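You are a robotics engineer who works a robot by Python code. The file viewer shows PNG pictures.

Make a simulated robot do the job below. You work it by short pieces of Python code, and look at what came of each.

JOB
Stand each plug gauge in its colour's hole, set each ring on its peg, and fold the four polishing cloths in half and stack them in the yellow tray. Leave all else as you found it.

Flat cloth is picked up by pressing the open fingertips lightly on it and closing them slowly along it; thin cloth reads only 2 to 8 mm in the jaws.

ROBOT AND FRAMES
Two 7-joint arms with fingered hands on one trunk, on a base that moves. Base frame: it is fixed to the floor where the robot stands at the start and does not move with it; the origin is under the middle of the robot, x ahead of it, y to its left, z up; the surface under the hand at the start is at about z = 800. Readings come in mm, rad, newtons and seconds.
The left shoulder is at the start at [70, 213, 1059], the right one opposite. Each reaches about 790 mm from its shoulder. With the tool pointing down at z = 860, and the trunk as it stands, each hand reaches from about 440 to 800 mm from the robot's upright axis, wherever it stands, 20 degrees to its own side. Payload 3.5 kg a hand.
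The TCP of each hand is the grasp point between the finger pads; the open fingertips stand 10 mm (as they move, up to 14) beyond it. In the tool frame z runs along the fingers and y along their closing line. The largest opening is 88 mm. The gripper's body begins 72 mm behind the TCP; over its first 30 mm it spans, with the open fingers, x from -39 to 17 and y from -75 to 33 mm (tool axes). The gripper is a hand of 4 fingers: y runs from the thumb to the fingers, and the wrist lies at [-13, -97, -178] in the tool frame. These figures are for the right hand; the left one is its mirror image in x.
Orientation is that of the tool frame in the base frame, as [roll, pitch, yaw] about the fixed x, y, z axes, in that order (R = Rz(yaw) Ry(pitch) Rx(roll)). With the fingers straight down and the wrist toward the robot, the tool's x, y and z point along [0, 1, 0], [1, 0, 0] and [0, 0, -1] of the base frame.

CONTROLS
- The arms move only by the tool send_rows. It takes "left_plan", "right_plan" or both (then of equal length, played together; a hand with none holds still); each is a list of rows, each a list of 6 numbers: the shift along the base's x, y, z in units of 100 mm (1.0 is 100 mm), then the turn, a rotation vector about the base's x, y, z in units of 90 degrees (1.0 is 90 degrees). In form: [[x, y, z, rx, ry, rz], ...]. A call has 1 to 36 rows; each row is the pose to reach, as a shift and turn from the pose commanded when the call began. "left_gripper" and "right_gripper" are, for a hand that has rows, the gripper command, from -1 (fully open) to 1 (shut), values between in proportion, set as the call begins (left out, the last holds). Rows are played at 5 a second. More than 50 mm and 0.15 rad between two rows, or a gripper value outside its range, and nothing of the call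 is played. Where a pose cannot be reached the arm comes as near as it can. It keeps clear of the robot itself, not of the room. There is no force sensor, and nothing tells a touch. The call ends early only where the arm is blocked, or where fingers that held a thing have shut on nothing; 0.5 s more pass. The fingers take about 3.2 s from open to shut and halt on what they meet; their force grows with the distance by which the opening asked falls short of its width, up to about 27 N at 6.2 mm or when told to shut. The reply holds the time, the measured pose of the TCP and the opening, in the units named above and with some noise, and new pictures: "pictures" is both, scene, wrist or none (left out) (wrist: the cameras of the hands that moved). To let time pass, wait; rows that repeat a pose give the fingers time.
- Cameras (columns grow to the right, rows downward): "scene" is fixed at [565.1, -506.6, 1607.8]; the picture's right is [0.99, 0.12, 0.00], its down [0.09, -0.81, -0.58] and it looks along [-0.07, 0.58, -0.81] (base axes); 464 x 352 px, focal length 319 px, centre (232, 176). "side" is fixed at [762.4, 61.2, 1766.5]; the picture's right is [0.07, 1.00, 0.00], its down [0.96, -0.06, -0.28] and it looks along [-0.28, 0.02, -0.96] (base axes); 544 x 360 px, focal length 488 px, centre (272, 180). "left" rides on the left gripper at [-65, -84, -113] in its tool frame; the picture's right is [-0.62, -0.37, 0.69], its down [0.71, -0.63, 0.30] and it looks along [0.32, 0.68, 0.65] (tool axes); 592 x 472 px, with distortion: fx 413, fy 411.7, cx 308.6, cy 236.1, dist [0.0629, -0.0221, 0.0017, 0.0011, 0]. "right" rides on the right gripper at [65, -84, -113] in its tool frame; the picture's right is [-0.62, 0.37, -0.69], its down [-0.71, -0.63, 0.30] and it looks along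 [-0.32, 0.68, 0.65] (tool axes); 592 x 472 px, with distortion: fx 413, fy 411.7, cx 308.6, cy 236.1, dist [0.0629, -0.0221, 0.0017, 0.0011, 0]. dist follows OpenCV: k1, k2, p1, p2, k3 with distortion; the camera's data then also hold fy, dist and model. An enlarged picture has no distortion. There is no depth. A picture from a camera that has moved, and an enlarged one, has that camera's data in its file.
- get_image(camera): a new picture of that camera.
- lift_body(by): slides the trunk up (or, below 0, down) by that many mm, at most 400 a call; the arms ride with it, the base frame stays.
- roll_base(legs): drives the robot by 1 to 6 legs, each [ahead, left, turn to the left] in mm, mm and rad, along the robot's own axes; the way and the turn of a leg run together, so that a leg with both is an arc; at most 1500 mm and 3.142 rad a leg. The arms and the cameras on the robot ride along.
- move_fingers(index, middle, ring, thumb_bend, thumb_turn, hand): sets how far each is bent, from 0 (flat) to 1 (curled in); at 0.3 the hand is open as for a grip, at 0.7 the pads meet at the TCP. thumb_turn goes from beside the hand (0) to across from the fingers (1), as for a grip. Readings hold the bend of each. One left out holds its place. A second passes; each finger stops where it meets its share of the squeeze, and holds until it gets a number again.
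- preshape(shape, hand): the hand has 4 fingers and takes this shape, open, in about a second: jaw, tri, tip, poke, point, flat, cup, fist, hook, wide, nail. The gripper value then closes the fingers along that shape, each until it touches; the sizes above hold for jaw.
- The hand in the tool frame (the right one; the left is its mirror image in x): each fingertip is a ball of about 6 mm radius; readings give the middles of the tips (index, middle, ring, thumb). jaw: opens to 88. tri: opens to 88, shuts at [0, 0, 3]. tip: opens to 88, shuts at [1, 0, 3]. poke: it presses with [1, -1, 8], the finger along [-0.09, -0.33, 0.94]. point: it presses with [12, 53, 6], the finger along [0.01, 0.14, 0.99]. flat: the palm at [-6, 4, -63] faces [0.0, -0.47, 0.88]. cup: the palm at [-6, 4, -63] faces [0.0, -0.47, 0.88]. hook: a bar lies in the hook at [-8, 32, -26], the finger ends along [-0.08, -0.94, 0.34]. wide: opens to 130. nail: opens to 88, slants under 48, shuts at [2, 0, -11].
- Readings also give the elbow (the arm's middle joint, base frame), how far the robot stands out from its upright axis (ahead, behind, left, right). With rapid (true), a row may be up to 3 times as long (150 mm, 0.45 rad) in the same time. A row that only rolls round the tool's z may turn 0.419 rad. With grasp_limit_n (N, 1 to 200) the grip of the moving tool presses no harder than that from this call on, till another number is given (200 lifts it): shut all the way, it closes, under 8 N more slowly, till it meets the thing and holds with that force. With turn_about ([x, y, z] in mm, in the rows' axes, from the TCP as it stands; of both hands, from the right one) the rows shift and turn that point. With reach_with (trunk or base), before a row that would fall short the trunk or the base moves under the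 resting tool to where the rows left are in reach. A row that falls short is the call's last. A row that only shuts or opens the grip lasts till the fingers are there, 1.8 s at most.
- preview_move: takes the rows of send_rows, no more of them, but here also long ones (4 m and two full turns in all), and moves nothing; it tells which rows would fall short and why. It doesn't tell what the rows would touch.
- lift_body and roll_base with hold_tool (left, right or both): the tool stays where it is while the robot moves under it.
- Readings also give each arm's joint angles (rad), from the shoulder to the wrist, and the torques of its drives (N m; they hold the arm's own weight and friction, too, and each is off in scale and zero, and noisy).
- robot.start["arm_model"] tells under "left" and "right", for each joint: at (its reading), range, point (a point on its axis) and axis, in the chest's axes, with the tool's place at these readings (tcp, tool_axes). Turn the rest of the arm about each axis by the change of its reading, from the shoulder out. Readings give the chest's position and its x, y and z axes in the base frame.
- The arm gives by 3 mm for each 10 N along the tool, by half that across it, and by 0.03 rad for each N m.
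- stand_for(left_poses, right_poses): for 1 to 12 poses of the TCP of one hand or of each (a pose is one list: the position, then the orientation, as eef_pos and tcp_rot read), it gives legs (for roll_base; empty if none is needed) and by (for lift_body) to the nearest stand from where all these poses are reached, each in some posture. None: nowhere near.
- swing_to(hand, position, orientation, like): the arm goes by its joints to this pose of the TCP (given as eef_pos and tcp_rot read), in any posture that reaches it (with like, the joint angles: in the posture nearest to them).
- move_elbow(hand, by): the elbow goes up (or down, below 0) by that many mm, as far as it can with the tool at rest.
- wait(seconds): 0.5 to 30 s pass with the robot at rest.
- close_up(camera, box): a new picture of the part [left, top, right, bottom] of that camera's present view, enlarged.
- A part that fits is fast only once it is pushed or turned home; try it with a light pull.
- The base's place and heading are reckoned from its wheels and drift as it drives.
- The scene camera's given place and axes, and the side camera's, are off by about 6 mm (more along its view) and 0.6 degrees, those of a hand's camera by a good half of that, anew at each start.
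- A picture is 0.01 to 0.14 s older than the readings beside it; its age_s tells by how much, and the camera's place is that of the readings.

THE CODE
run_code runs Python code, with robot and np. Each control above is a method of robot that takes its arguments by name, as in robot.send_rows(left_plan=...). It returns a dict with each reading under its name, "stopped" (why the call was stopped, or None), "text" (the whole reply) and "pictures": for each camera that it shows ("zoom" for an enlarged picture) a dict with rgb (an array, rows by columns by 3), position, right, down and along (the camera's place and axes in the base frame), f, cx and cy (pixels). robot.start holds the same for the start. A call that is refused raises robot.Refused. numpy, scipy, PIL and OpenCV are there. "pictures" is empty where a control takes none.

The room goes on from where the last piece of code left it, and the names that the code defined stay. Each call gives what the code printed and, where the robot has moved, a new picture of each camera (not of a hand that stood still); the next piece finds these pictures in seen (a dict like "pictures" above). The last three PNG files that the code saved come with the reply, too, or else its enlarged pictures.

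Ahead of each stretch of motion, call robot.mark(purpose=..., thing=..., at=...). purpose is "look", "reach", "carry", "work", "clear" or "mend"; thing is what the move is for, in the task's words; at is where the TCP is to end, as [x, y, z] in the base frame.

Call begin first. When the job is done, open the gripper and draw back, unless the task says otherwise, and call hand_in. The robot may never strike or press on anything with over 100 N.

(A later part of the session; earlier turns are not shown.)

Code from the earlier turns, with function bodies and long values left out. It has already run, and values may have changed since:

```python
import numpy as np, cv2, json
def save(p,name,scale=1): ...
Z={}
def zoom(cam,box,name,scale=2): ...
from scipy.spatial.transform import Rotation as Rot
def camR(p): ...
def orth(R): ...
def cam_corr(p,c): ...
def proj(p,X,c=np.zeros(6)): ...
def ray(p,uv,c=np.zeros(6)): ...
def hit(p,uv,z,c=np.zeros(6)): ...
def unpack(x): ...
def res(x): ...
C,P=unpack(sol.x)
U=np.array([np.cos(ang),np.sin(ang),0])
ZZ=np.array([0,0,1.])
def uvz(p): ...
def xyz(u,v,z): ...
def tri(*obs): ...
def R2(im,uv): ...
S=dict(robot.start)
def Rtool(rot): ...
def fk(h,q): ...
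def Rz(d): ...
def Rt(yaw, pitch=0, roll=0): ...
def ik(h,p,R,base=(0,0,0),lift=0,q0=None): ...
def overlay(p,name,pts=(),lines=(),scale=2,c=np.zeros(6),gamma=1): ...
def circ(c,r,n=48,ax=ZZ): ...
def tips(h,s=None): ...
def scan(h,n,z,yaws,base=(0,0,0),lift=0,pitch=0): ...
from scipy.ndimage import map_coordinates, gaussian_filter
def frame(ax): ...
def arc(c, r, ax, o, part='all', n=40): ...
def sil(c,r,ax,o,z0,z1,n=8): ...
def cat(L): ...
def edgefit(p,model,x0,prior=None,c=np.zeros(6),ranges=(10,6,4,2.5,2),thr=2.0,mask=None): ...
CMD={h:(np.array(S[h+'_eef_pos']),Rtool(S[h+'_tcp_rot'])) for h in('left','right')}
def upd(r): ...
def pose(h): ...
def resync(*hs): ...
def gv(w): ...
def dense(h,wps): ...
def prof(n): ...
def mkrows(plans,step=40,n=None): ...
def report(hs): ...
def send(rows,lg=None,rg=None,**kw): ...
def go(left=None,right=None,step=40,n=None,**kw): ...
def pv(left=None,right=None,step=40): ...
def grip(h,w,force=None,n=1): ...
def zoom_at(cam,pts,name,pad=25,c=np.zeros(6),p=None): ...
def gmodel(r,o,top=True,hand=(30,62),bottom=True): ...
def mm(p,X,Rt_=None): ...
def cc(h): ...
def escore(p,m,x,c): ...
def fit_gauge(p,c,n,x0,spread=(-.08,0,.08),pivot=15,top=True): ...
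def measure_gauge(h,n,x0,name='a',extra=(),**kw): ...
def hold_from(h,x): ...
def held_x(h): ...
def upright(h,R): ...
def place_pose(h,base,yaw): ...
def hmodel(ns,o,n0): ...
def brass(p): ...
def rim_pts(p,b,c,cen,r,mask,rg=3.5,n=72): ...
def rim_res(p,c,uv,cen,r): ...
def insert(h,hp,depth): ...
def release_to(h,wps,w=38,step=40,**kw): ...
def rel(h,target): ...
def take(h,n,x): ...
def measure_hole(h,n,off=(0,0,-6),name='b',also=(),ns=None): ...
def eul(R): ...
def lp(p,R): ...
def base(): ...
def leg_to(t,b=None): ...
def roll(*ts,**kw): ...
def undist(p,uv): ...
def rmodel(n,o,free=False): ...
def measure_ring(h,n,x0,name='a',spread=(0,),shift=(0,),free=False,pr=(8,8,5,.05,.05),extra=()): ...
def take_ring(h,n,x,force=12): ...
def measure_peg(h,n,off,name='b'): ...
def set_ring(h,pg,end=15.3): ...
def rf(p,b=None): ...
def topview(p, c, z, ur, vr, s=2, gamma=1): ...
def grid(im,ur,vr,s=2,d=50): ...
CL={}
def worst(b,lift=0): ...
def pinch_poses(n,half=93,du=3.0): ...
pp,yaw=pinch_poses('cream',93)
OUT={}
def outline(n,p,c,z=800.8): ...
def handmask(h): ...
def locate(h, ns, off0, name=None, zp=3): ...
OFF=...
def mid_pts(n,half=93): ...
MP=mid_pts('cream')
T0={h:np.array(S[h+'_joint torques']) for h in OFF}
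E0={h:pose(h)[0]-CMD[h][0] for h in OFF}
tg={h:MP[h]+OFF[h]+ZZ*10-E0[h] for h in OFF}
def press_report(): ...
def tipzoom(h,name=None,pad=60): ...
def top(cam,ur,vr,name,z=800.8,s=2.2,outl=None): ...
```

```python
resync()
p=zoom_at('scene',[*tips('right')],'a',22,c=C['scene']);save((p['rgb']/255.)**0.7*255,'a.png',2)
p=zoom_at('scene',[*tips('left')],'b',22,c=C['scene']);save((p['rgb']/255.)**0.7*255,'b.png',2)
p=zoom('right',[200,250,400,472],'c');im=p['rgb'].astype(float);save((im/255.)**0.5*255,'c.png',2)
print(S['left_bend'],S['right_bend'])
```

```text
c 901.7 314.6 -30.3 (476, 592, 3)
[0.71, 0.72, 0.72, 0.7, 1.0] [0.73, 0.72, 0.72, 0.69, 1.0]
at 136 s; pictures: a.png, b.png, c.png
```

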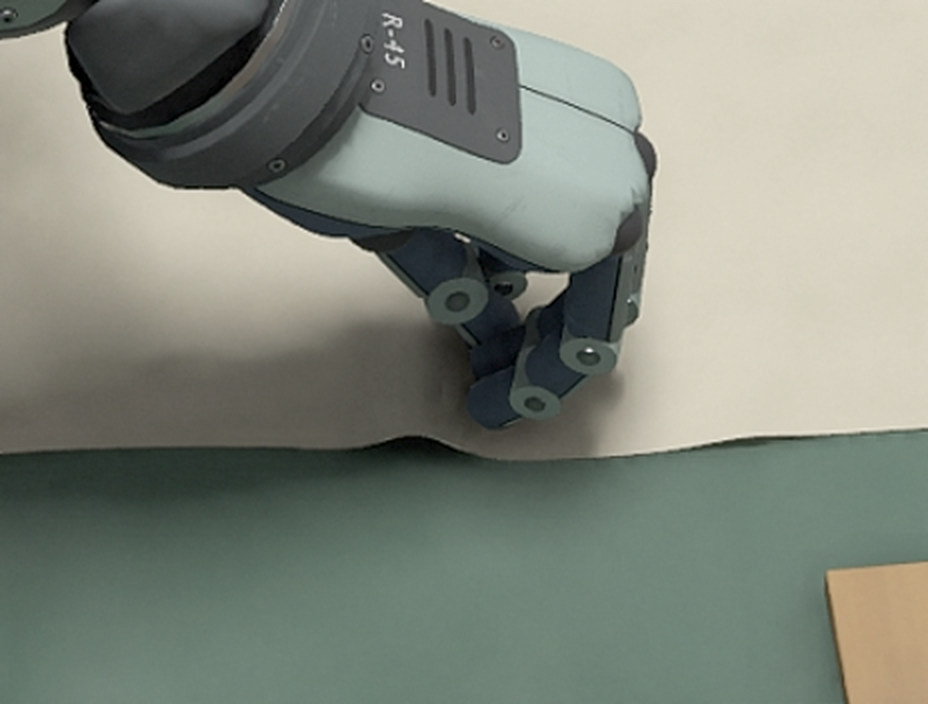

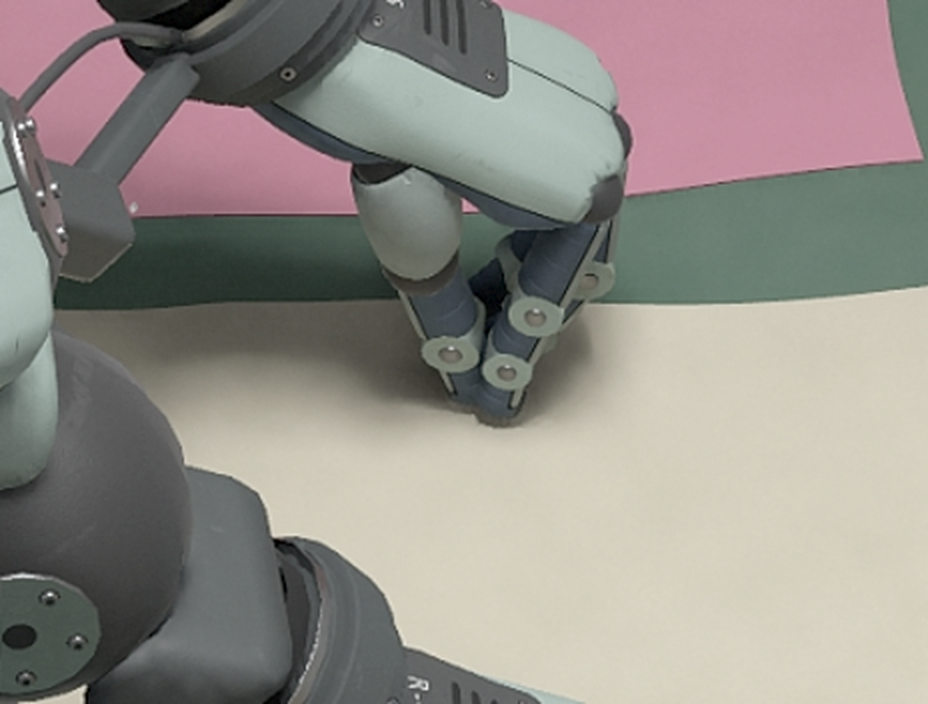

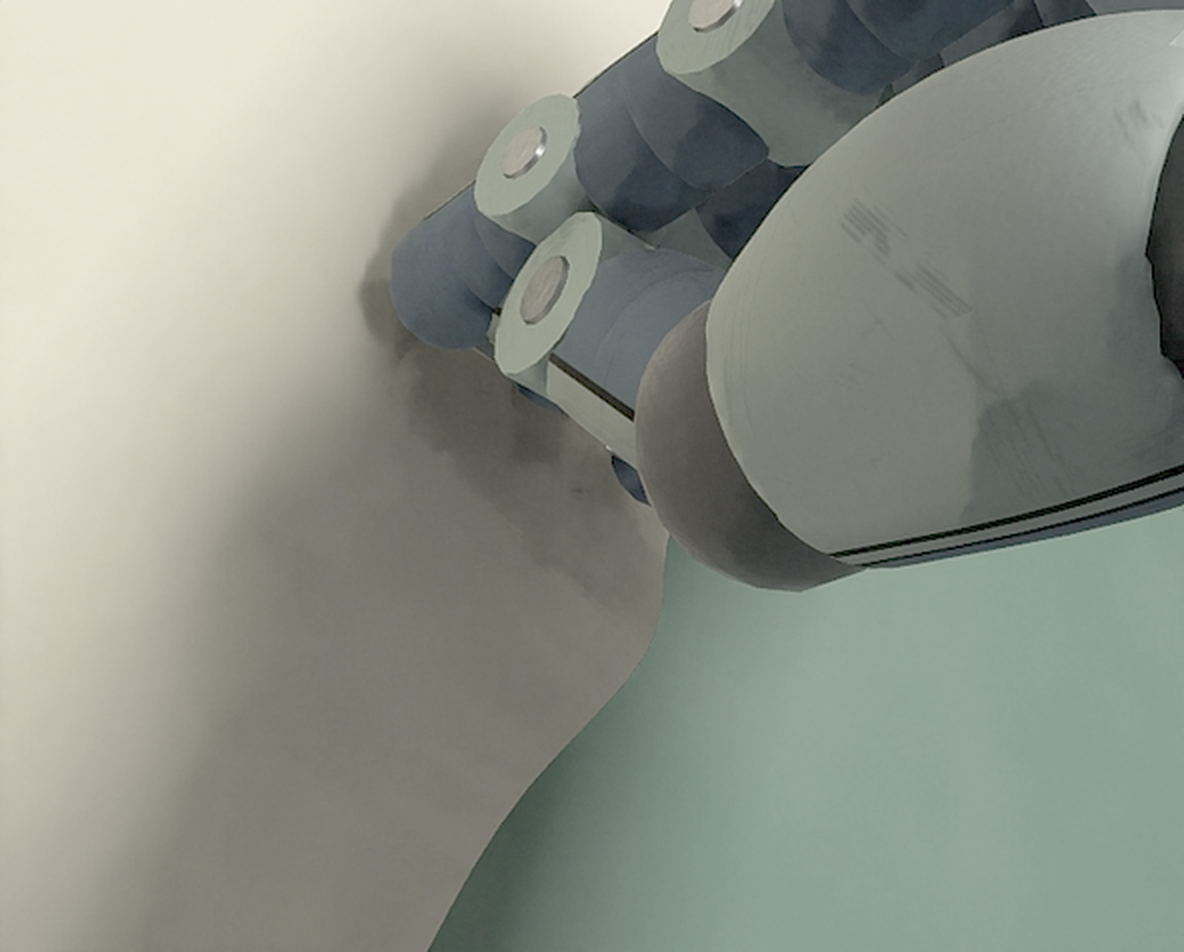

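```python
robot.mark(purpose='mend',thing='cream polishing cloth',at=tg['right'].tolist())
def both(dz,**kw):
    r=np.array([[0,0,z/100,0,0,0] for z in dz]);return send({'left':r,'right':r},**kw)
both([6,12,14])
E0={h:np.zeros(3) for h in OFF}
send({'left':np.zeros((1,6)),'right':np.zeros((1,6))},lg=64,rg=64)
print(S['left_grip_width'],S['right_grip_width'])
T0={h:np.array(S[h+'_joint torques']) for h in OFF};E0={h:pose(h)[0]-CMD[h][0] for h in OFF}
tg={h:MP[h]+OFF[h]+ZZ*10.3-E0[h] for h in OFF}
go(left=[tg['left']],right=[tg['right']],step=7)
press_report()
send({'left':np.zeros((1,6)),'right':np.zeros((1,6))},lg=40,rg=40)
press_report()
def look_cloth(n):
    p=zoom_at('scene',[*tips('right')],'a',24,c=C['scene']);save((p['rgb']/255.)**0.7*255,'a.png',2)
    k=CL[n];m=np.mean(list(k.values()),0)
    top('side',(m[0]-160,m[0]+160),(m[1]-170,m[1]+170),'tv',outl=n,s=2.6)
look_cloth('cream')
```

```text
t 137.0 rows 3 stopped None
left pos [461.4 233.4 820.9] err [ 1.2  0.8 -1.9] rot err [-0.   0.1 -0. ] w 0.0 q [2.43, -0.19, 0.33, 2.03, 0.25, 0.24, 0.27]
right pos [492.9  53.7 819.4] err [ 0.2  0.9 -1.3] rot err [ 0.1  0.1 -0. ] w 0.0 q [2.15, 0.29, 0.83, 2.06, 0.94, 0.38, 0.15]
t 138.4 rows 1 stopped None
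left pos [461.3 233.3 820.9] err [ 1.1  0.7 -1.9] rot err [-0.   0.1 -0. ] w 68.5 q [2.43, -0.19, 0.33, 2.03, 0.25, 0.24, 0.27]
right pos [492.9  53.4 819.4] err [ 0.2  0.6 -1.3] rot err [ 0.1  0.1 -0. ] w 70.2 q [2.15, 0.29, 0.83, 2.06, 0.94, 0.38, 0.15]
68.5 70.2
t 139.8 rows 4 stopped None
left pos [459.4 233.5 807.4] err [ 0.4  0.7 -0.7] rot err [ 0.  -0.1  0. ] w 62.5 q [2.39, -0.2, 0.32, 2.02, 0.25, 0.28, 0.27]
right pos [493.3  53.6 807.1] err [0.4 0.7 0.4] rot err [ 0.2 -0.2  0. ] w 64.1 q [2.12, 0.28, 0.82, 2.05, 0.92, 0.42, 0.15]
right rise [0.2 0.1 1.7] dtorque [-1.5 -0.5 -0.7  0.5 -0.1 -0.4  0. ] [[5.1, 40.0, 3.3], [-9.3, 38.8, 2.3], [-23.5, 39.7, 0.6], [0.3, -38.9, 2.3]]
left rise [-0.7  0.   1.2] dtorque [-1.2 -0.7 -0.2  0.6  0.  -0.4 -0. ] [[-5.0, 39.9, 3.8], [9.4, 38.2, 3.2], [22.6, 38.8, -0.2], [0.2, -39.8, 2.1]]
t 142.1 rows 1 stopped stopped in row 1 (right hand): the held thing left the tool; the commanded pose is now the measured one
left pos [460.5 233.6 807.9] err [ 1.5  0.8 -0.2] rot err [0. 0. 0.] w 39.3 q [2.39, -0.2, 0.32, 2.02, 0.25, 0.27, 0.27]
right pos [493.6  53.5 807.3] err [0.7 0.6 0.6] rot err [ 0.1  0.1 -0. ] w 42.8 q [2.13, 0.28, 0.82, 2.05, 0.92, 0.41, 0.14]
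right rise [0.5 0.  1.9] dtorque [ 0.2  0.6 -0.   0.4  0.1  0.1  0.1] [[4.6, 26.6, 3.0], [-9.7, 26.3, 3.2], [-23.6, 26.0, 0.2], [0.1, -30.2, 1.8]]
left rise [0.4 0.1 1.7] dtorque [-1.1 -0.2  0.1  1.  -0.1 -0.2  0. ] [[-4.7, 29.0, 2.9], [9.4, 27.1, 2.5], [22.4, 24.4, 0.3], [-0.6, -26.3, 2.5]]
at 143 s; pictures: scene, right, left, side, a.png, tv.png
```

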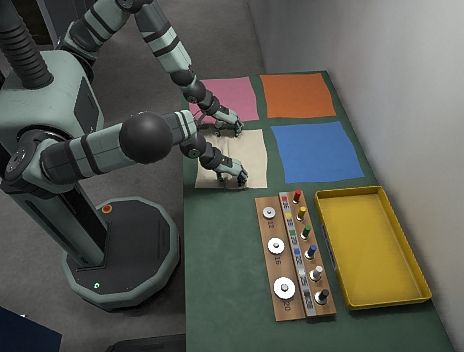

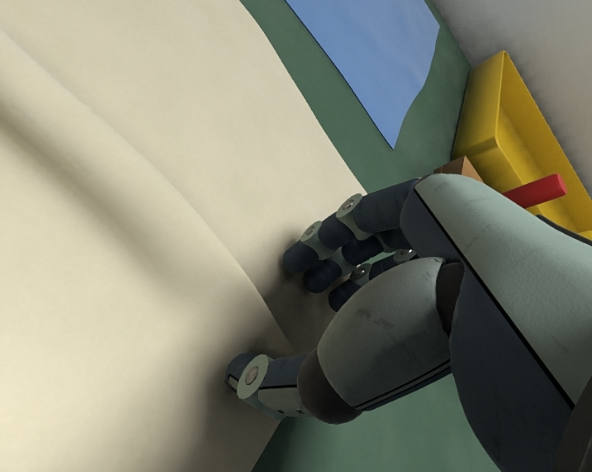

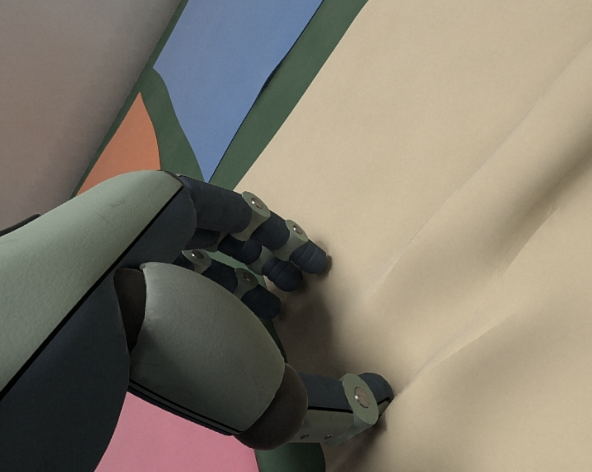

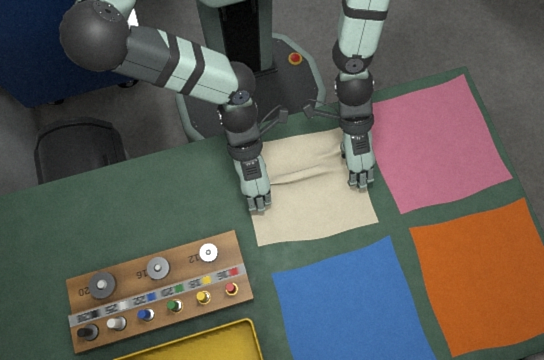

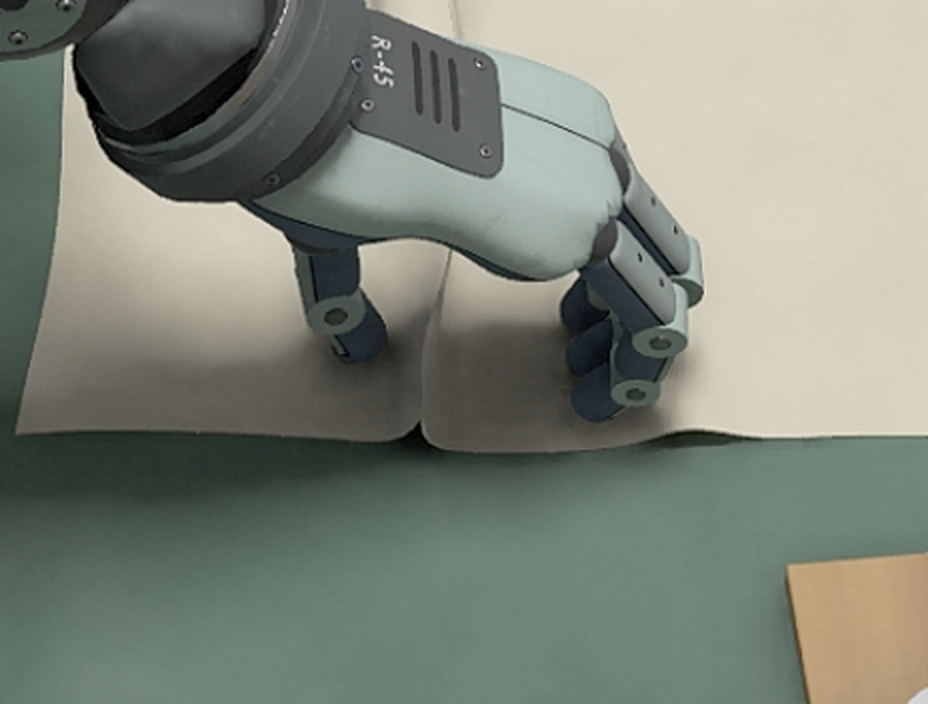

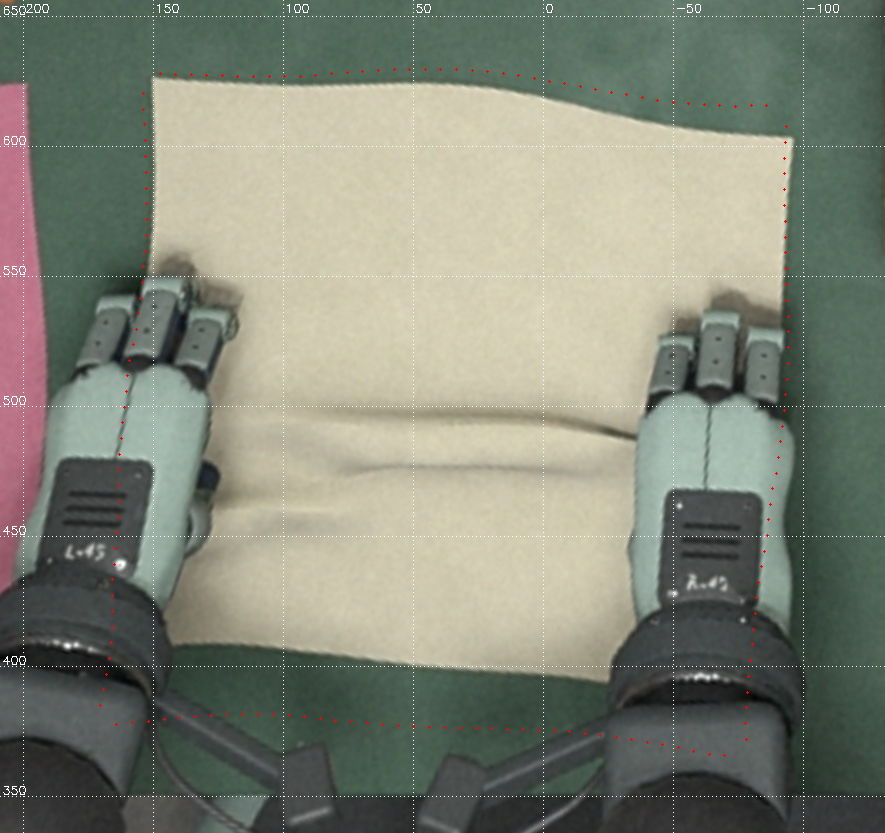

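```python
resync();E0={h:np.zeros(3) for h in OFF}
both([-0.6],lg=28,rg=28)
press_report()
def look_cloth(n,hz=True):
    if hz:
        ims=[]
        for h in('left','right'):
            p=zoom_at(h,tips(h),'tmp',100,c=cc(h));ims.append((p['rgb']/255.)**0.7*255)
        save(np.hstack(ims),'b.png',1.2)
    p=zoom_at('scene',[*tips('right')],'a',24,c=C['scene']);save((p['rgb']/255.)**0.7*255,'a.png',1.5)
    k=CL[n];m=np.mean(list(k.values()),0)
    top('side',(m[0]-160,m[0]+160),(m[1]-170,m[1]+170),'tv',outl=n,s=2.2)
look_cloth('cream')
```

```text
t 144.3 rows 1 stopped stopped in row 1 (right hand): the held thing left the tool; the commanded pose is now the measured one
left pos [459.4 232.9 807.8] err [-1.1 -0.7  0.5] rot err [-0.2  0.4 -0. ] w 37.2 q [2.4, -0.2, 0.32, 2.02, 0.25, 0.26, 0.27]
right pos [494.   53.7 807.1] err [0.4 0.2 0.4] rot err [0. 0. 0.] w 28.5 q [2.13, 0.28, 0.82, 2.04, 0.92, 0.41, 0.14]
right rise [0.4 0.2 0.4] dtorque [-0.2  0.3 -0.3  0.9  0.  -0.2  0. ] [[5.8, 18.6, 3.3], [-8.6, 19.9, 3.8], [-23.3, 21.0, -0.1], [0.0, -19.8, 2.8]]
left rise [-1.1 -0.7  0.5] dtorque [-0.1 -0.6  0.3  0.7  0.  -0.1  0. ] [[-4.7, 24.6, 3.9], [8.5, 26.3, 2.7], [23.5, 25.9, 0.9], [-0.1, -24.4, 2.1]]
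at 145 s; pictures: scene, right, left, side, b.png, a.png, tv.png
```

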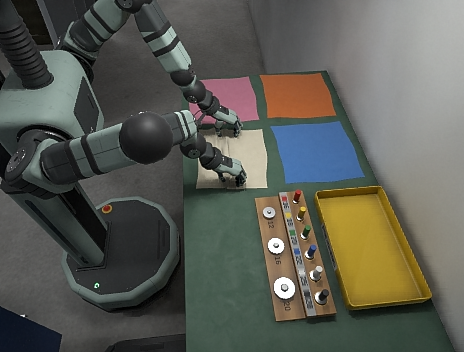

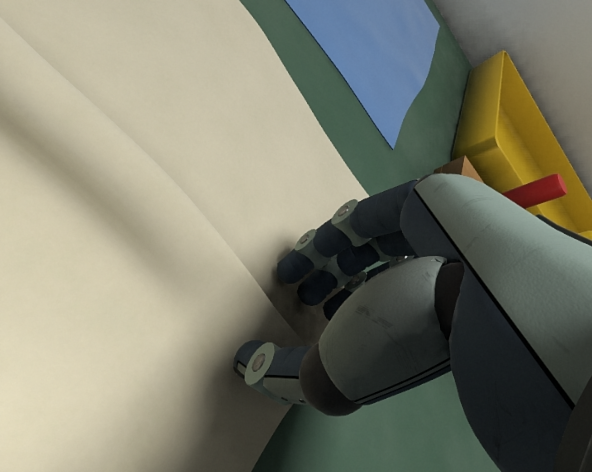

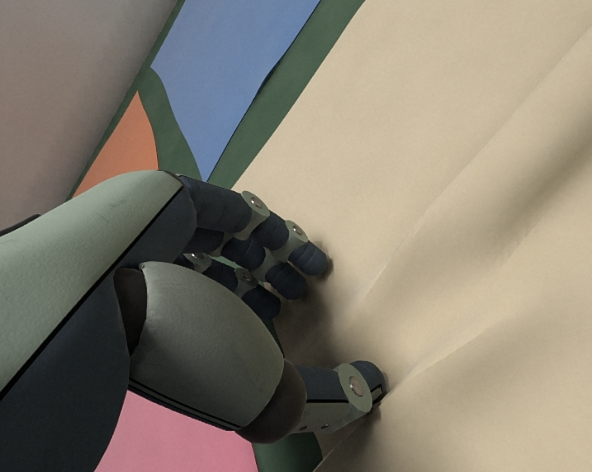

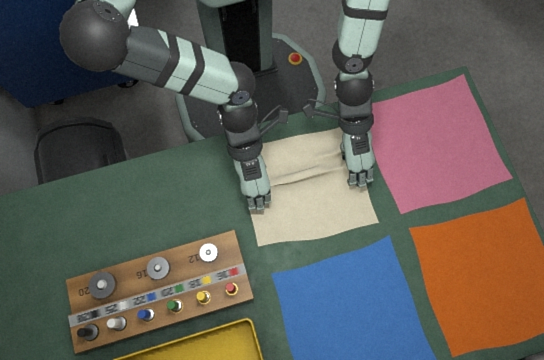

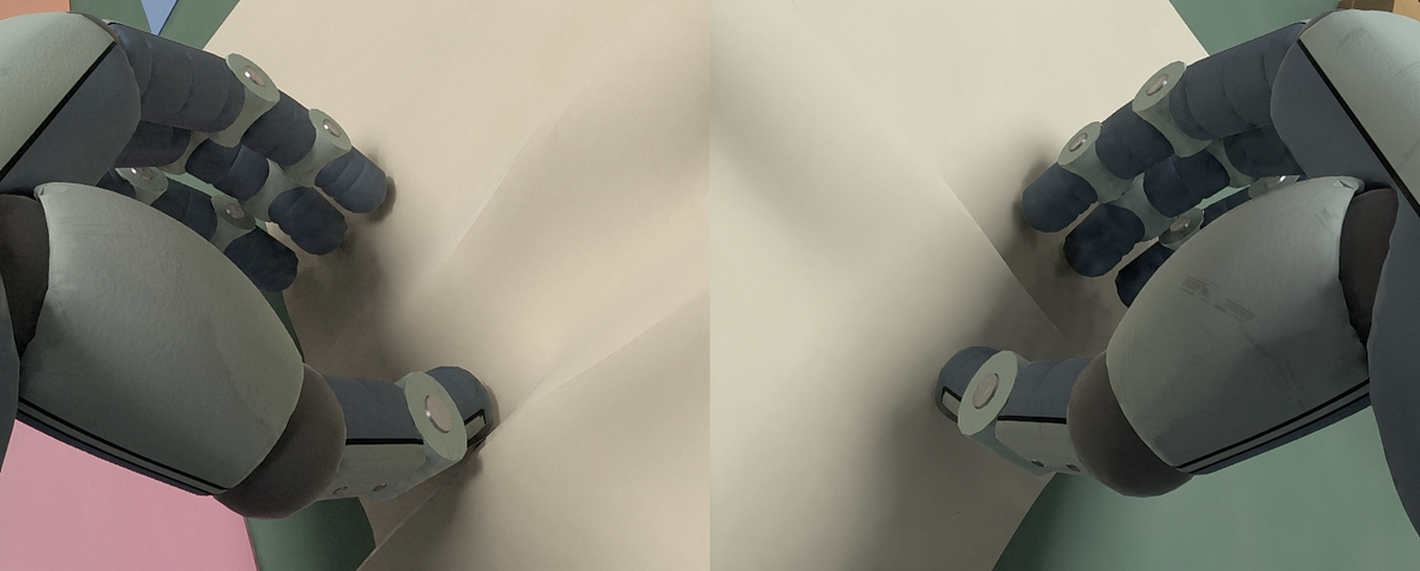

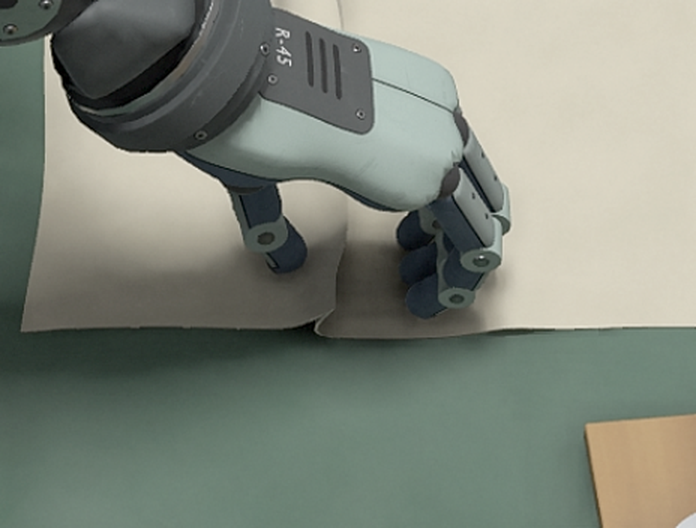

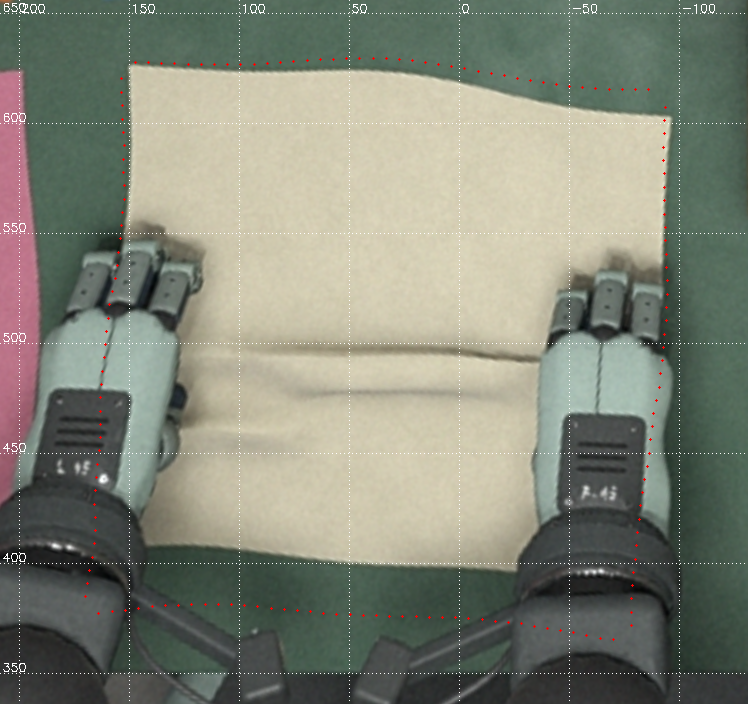

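```python
resync()
d=U*3/100
send({'right':np.array([[d[0],d[1],0,0,0,0]])},rg=0,grasp_limit_n=5)
print(S['right_fingertips'],S['right_bend'],S['right_joint torques'])
look_cloth('cream')
```

```text
t 145.3 rows 1 stopped None
right pos [495.5  54.8 807.1] err [-1.4  0.4  0. ] rot err [-0.   0.2  0. ] w 24.2 q [2.12, 0.28, 0.82, 2.03, 0.92, 0.4, 0.13]
[[5.3, 15.0, 3.5], [-8.8, 14.7, 2.3], [-23.5, 15.5, 0.1], [-0.2, -21.9, 3.3]] [0.62, 0.62, 0.62, 0.57, 1.0] [12.83, 1.05, 3.81, -2.63, 0.04, 0.36, 0.09]
at 146 s; pictures: scene, right, side, b.png, a.png, tv.png
```

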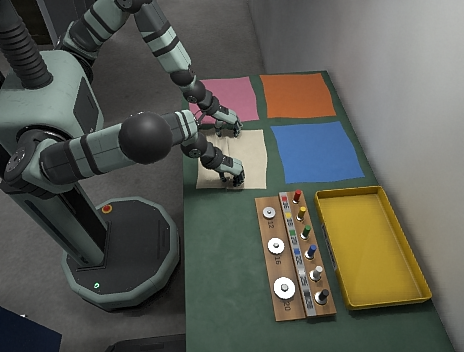

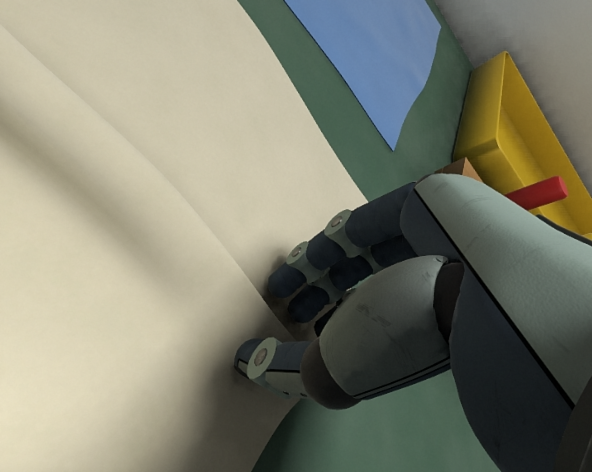

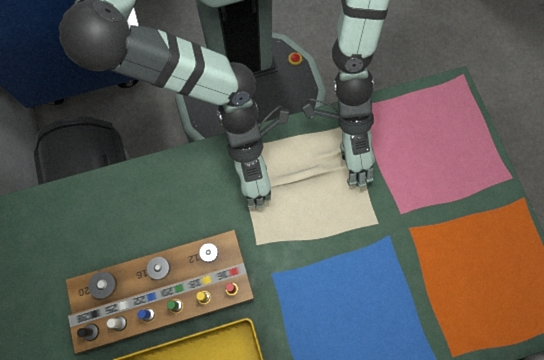

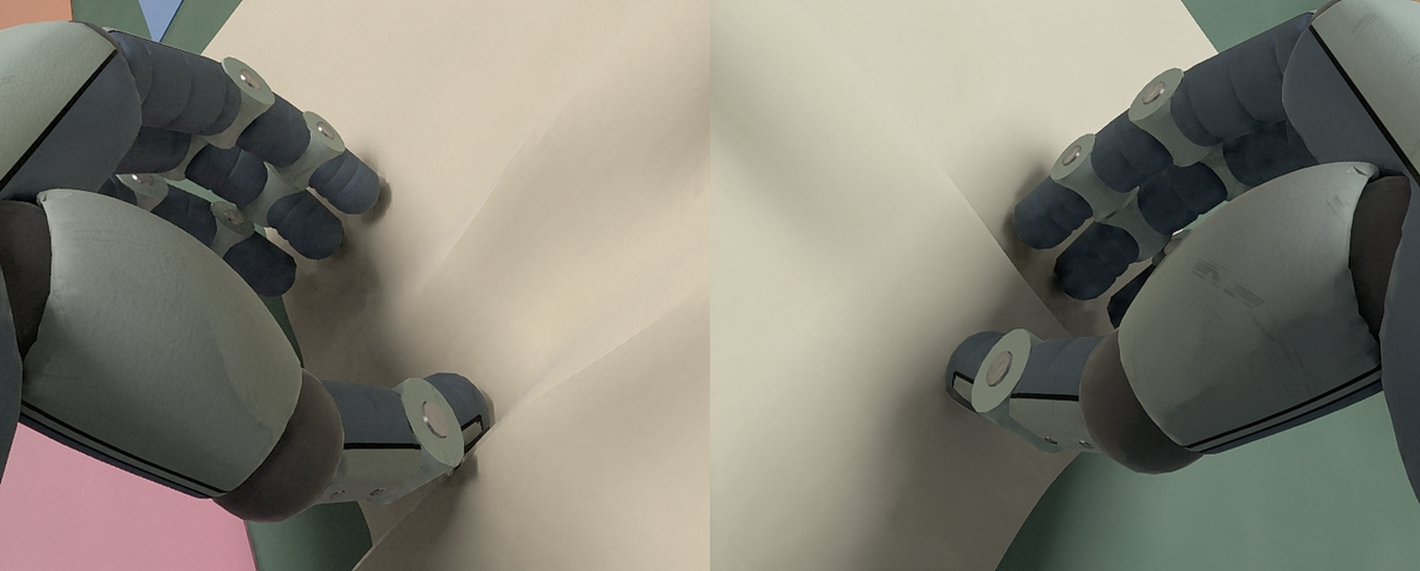

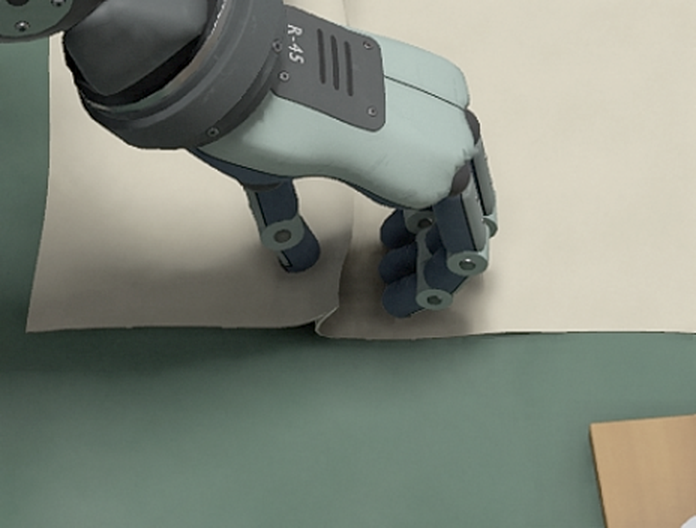

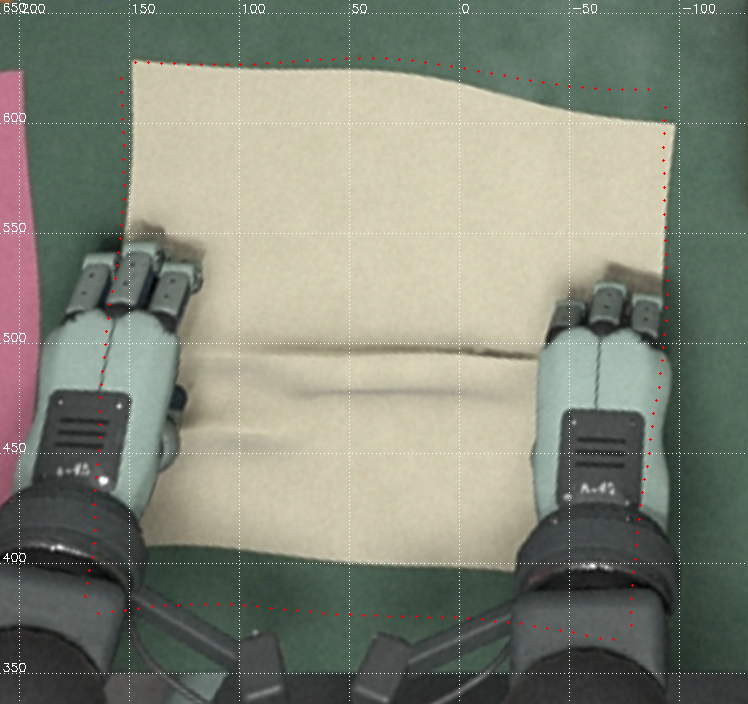

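```python
send({'right':np.zeros((1,6))},rg=0,grasp_limit_n=5)
print(S['right_fingertips'],S['right_bend'],S['right_joint torques'])
look_cloth('cream')
```

```text
t 146.3 rows 1 stopped None
right pos [497.1  54.6 807.5] err [0.2 0.2 0.4] rot err [ 0.  -0.1  0. ] w 4.8 q [2.12, 0.28, 0.82, 2.03, 0.92, 0.4, 0.13]
[[5.0, 0.0, 2.5], [-8.1, -0.2, 2.1], [-23.6, -0.3, 0.6], [0.8, -18.5, 2.6]] [0.71, 0.72, 0.72, 0.6, 1.0] [12.34, 0.04, 3.98, -1.59, 0.26, 0.07, 0.15]
at 147 s; pictures: scene, right, side, b.png, a.png, tv.png
```

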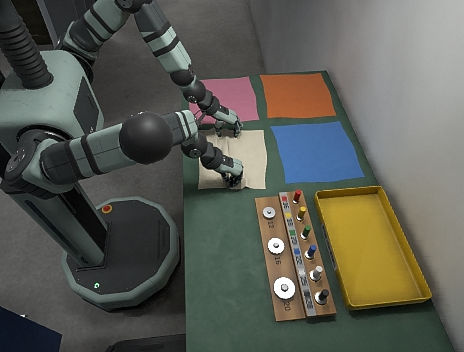

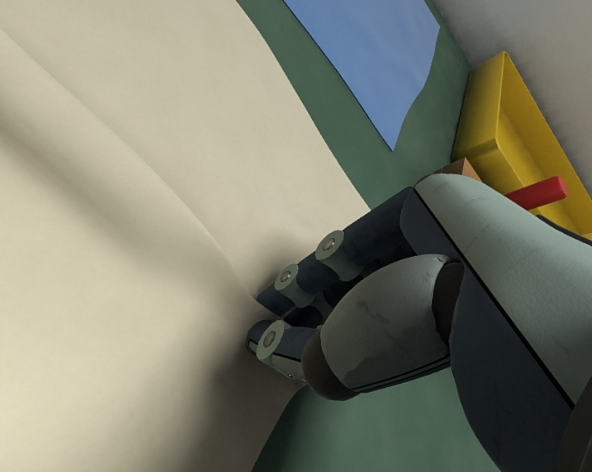

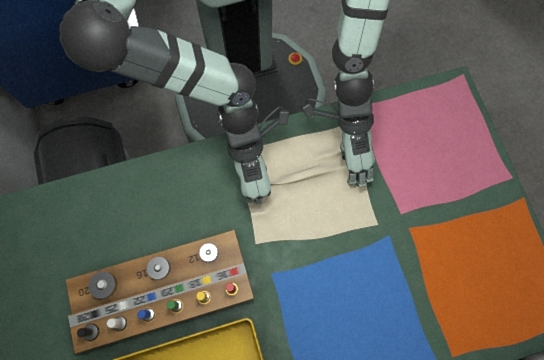

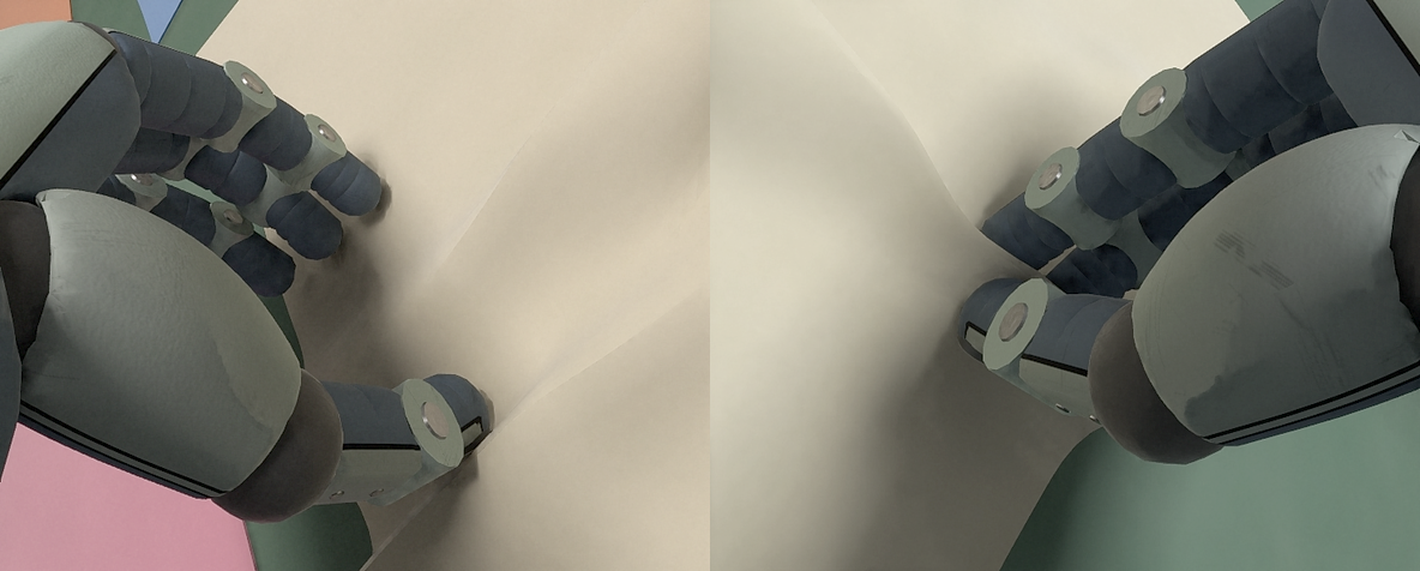

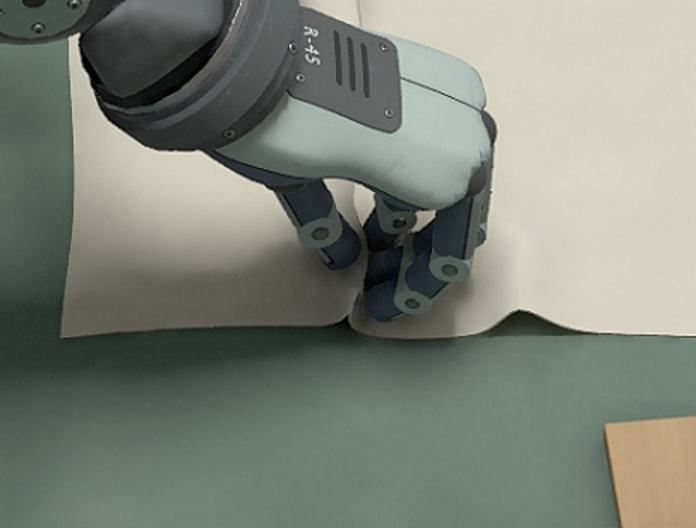

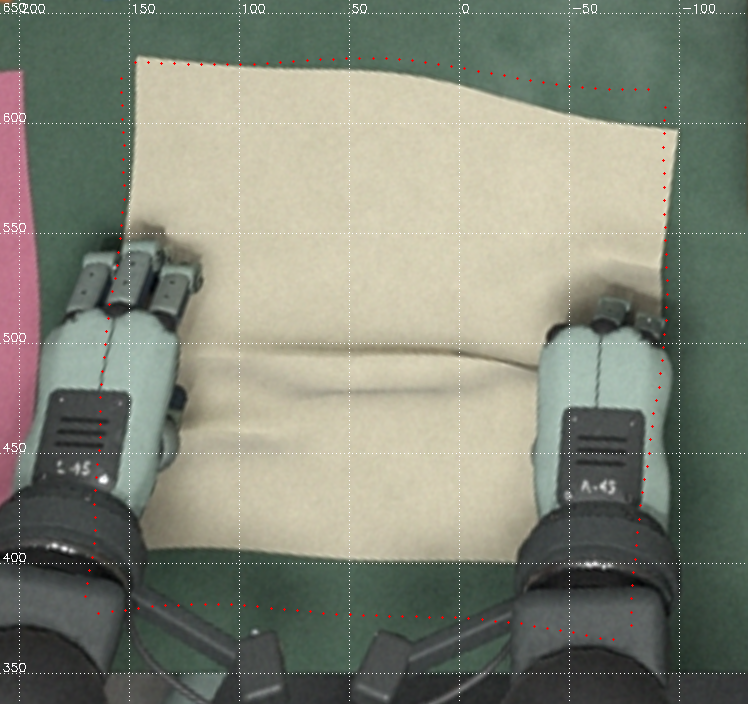

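```python
print(S['left_bend'],S['left_joint torques'],T0['left'])
r=upd(robot.move_fingers(hand='left',index=0.66,middle=0.66,ring=0.66));print(r['stopped'],S['time'])
report(['left']);print(S['left_fingertips'],S['left_bend'],S['left_joint torques'],S['right_grip_width'])
look_cloth('cream')
p=zoom_at('scene',[*tips('left')],'a',24,c=C['scene']);save((p['rgb']/255.)**0.7*255,'a.png',1.5)
```

```text
[0.52, 0.52, 0.52, 0.51, 1.0] [12.33, 2.68, 0.36, -2.7, 0.14, 0.44, 0.03] [11.9  2.8  0.3 -3.2  0.1  0.5  0. ]
None 147.8
left pos [459.6 232.8 808. ] err [ 0.2 -0.1  0.2] rot err [ 0.1 -0.   0. ] w 22.4 q [2.4, -0.2, 0.32, 2.02, 0.25, 0.27, 0.27]
[[-4.7, 9.4, 2.8], [8.9, 10.9, 3.3], [22.7, 10.6, 0.8], [-0.1, -26.1, 2.8]] [0.66, 0.65, 0.66, 0.55, 1.0] [10.93, 2.43, 0.49, -2.03, 0.01, -0.14, 0.0] 0.0
at 148 s; pictures: scene, left, side, b.png, tv.png, a.png
```

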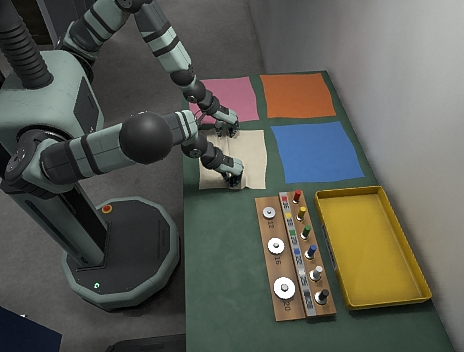

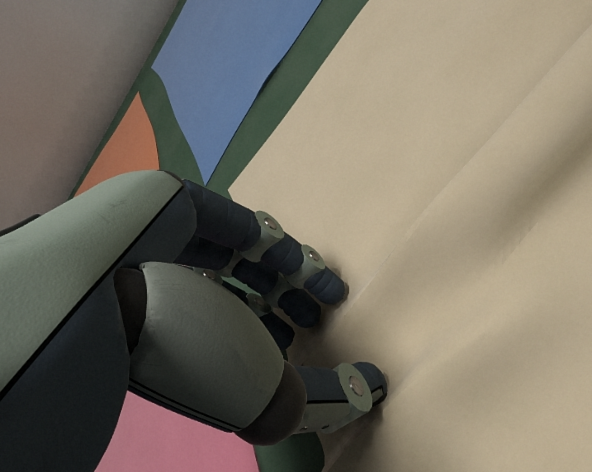

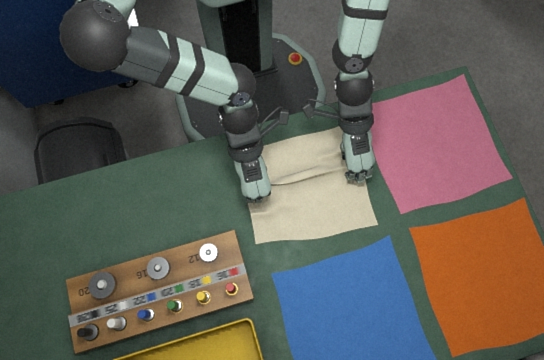

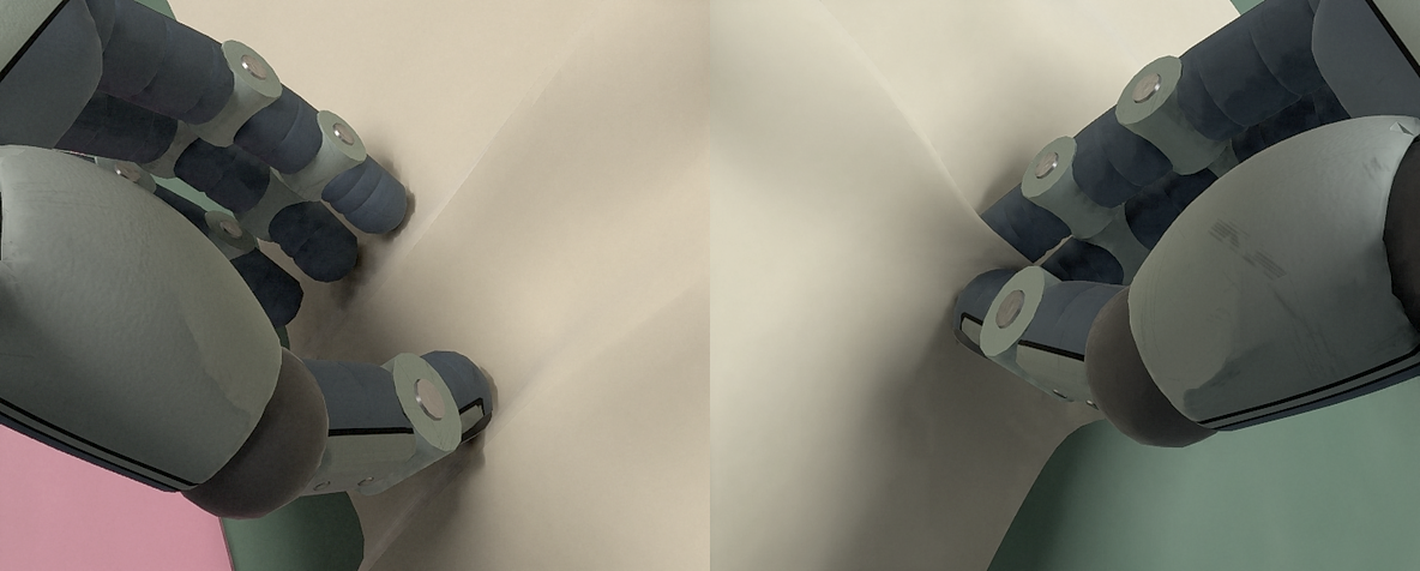

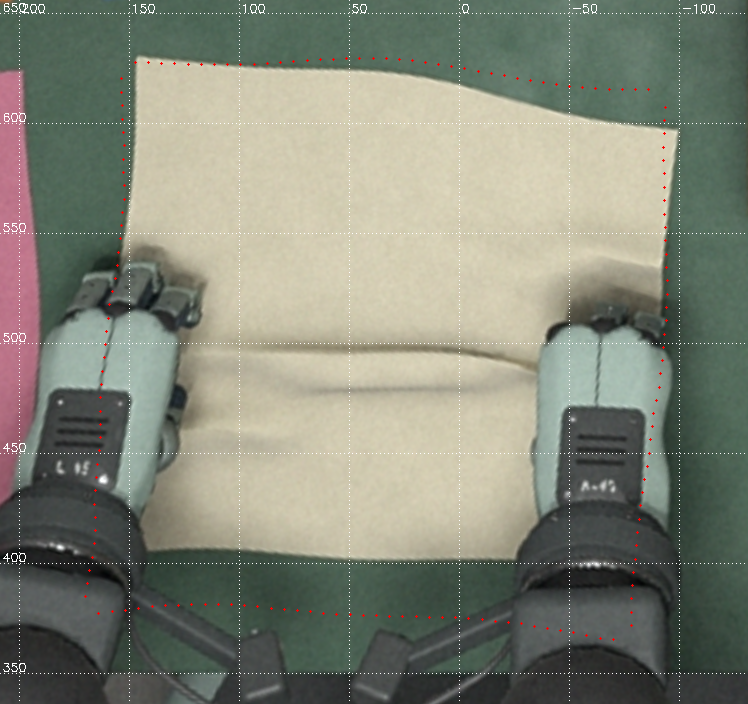

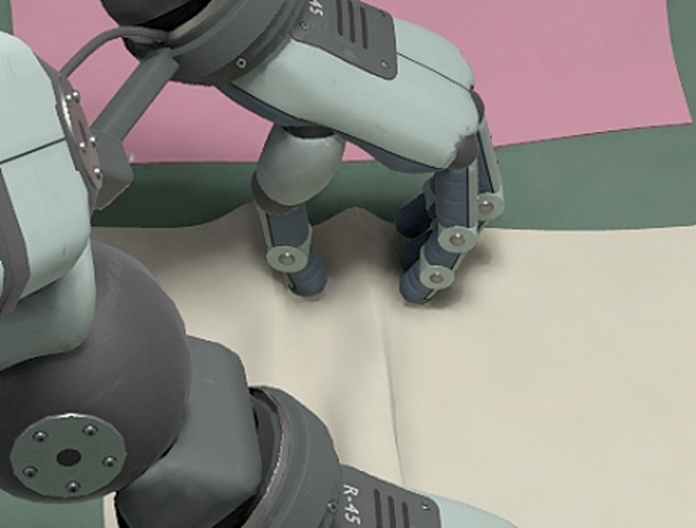

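```python
resync()
robot.mark(purpose='mend',thing='cream polishing cloth',at=(xyz(492,-59,806)).tolist())
send({'right':np.zeros((1,6))},rg=26,grasp_limit_n=200)
both([10,22,26])
upd(robot.preshape(shape='tip',hand='right'));upd(robot.preshape(shape='tip',hand='left'))
print(S['left_fingertips'],S['right_fingertips'])
report(['left','right'])
look_cloth('cream')
```

```text
t 149.2 rows 1 stopped None
right pos [497.   54.4 807.1] err [ 0.  -0.1 -0.6] rot err [0. 0. 0.] w 27.3 q [2.12, 0.28, 0.82, 2.03, 0.92, 0.4, 0.13]
t 150.4 rows 3 stopped None
left pos [459.1 233.1 833.7] err [-0.5  0.3 -0.3] rot err [ 0.1  0.1 -0.1] w 22.2 q [2.48, -0.18, 0.34, 2.04, 0.24, 0.2, 0.26]
right pos [497.2  54.2 832.9] err [ 0.2 -0.3 -0.8] rot err [0. 0. 0.] w 25.7 q [2.19, 0.29, 0.84, 2.05, 0.94, 0.34, 0.13]
[[0.8, 49.1, 2.1], [6.8, -4.0, -36.8], [21.0, -7.3, -42.9], [0.1, -50.3, 0.2]] [[-0.7, 49.1, 2.4], [-8.4, -3.2, -38.3], [-21.0, -5.3, -47.3], [-0.1, -49.4, 1.3]]
left pos [459.1 233.1 833.7] err [-0.5  0.3 -0.3] rot err [ 0.1  0.1 -0.1] w 77.7 q [2.48, -0.18, 0.34, 2.04, 0.24, 0.21, 0.26]
right pos [497.   54.  832.6] err [ 0.  -0.5 -1.1] rot err [0. 0. 0.] w 82.0 q [2.19, 0.29, 0.84, 2.05, 0.94, 0.34, 0.14]
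at 154 s; pictures: scene, right, left, side, b.png, a.png, tv.png
```

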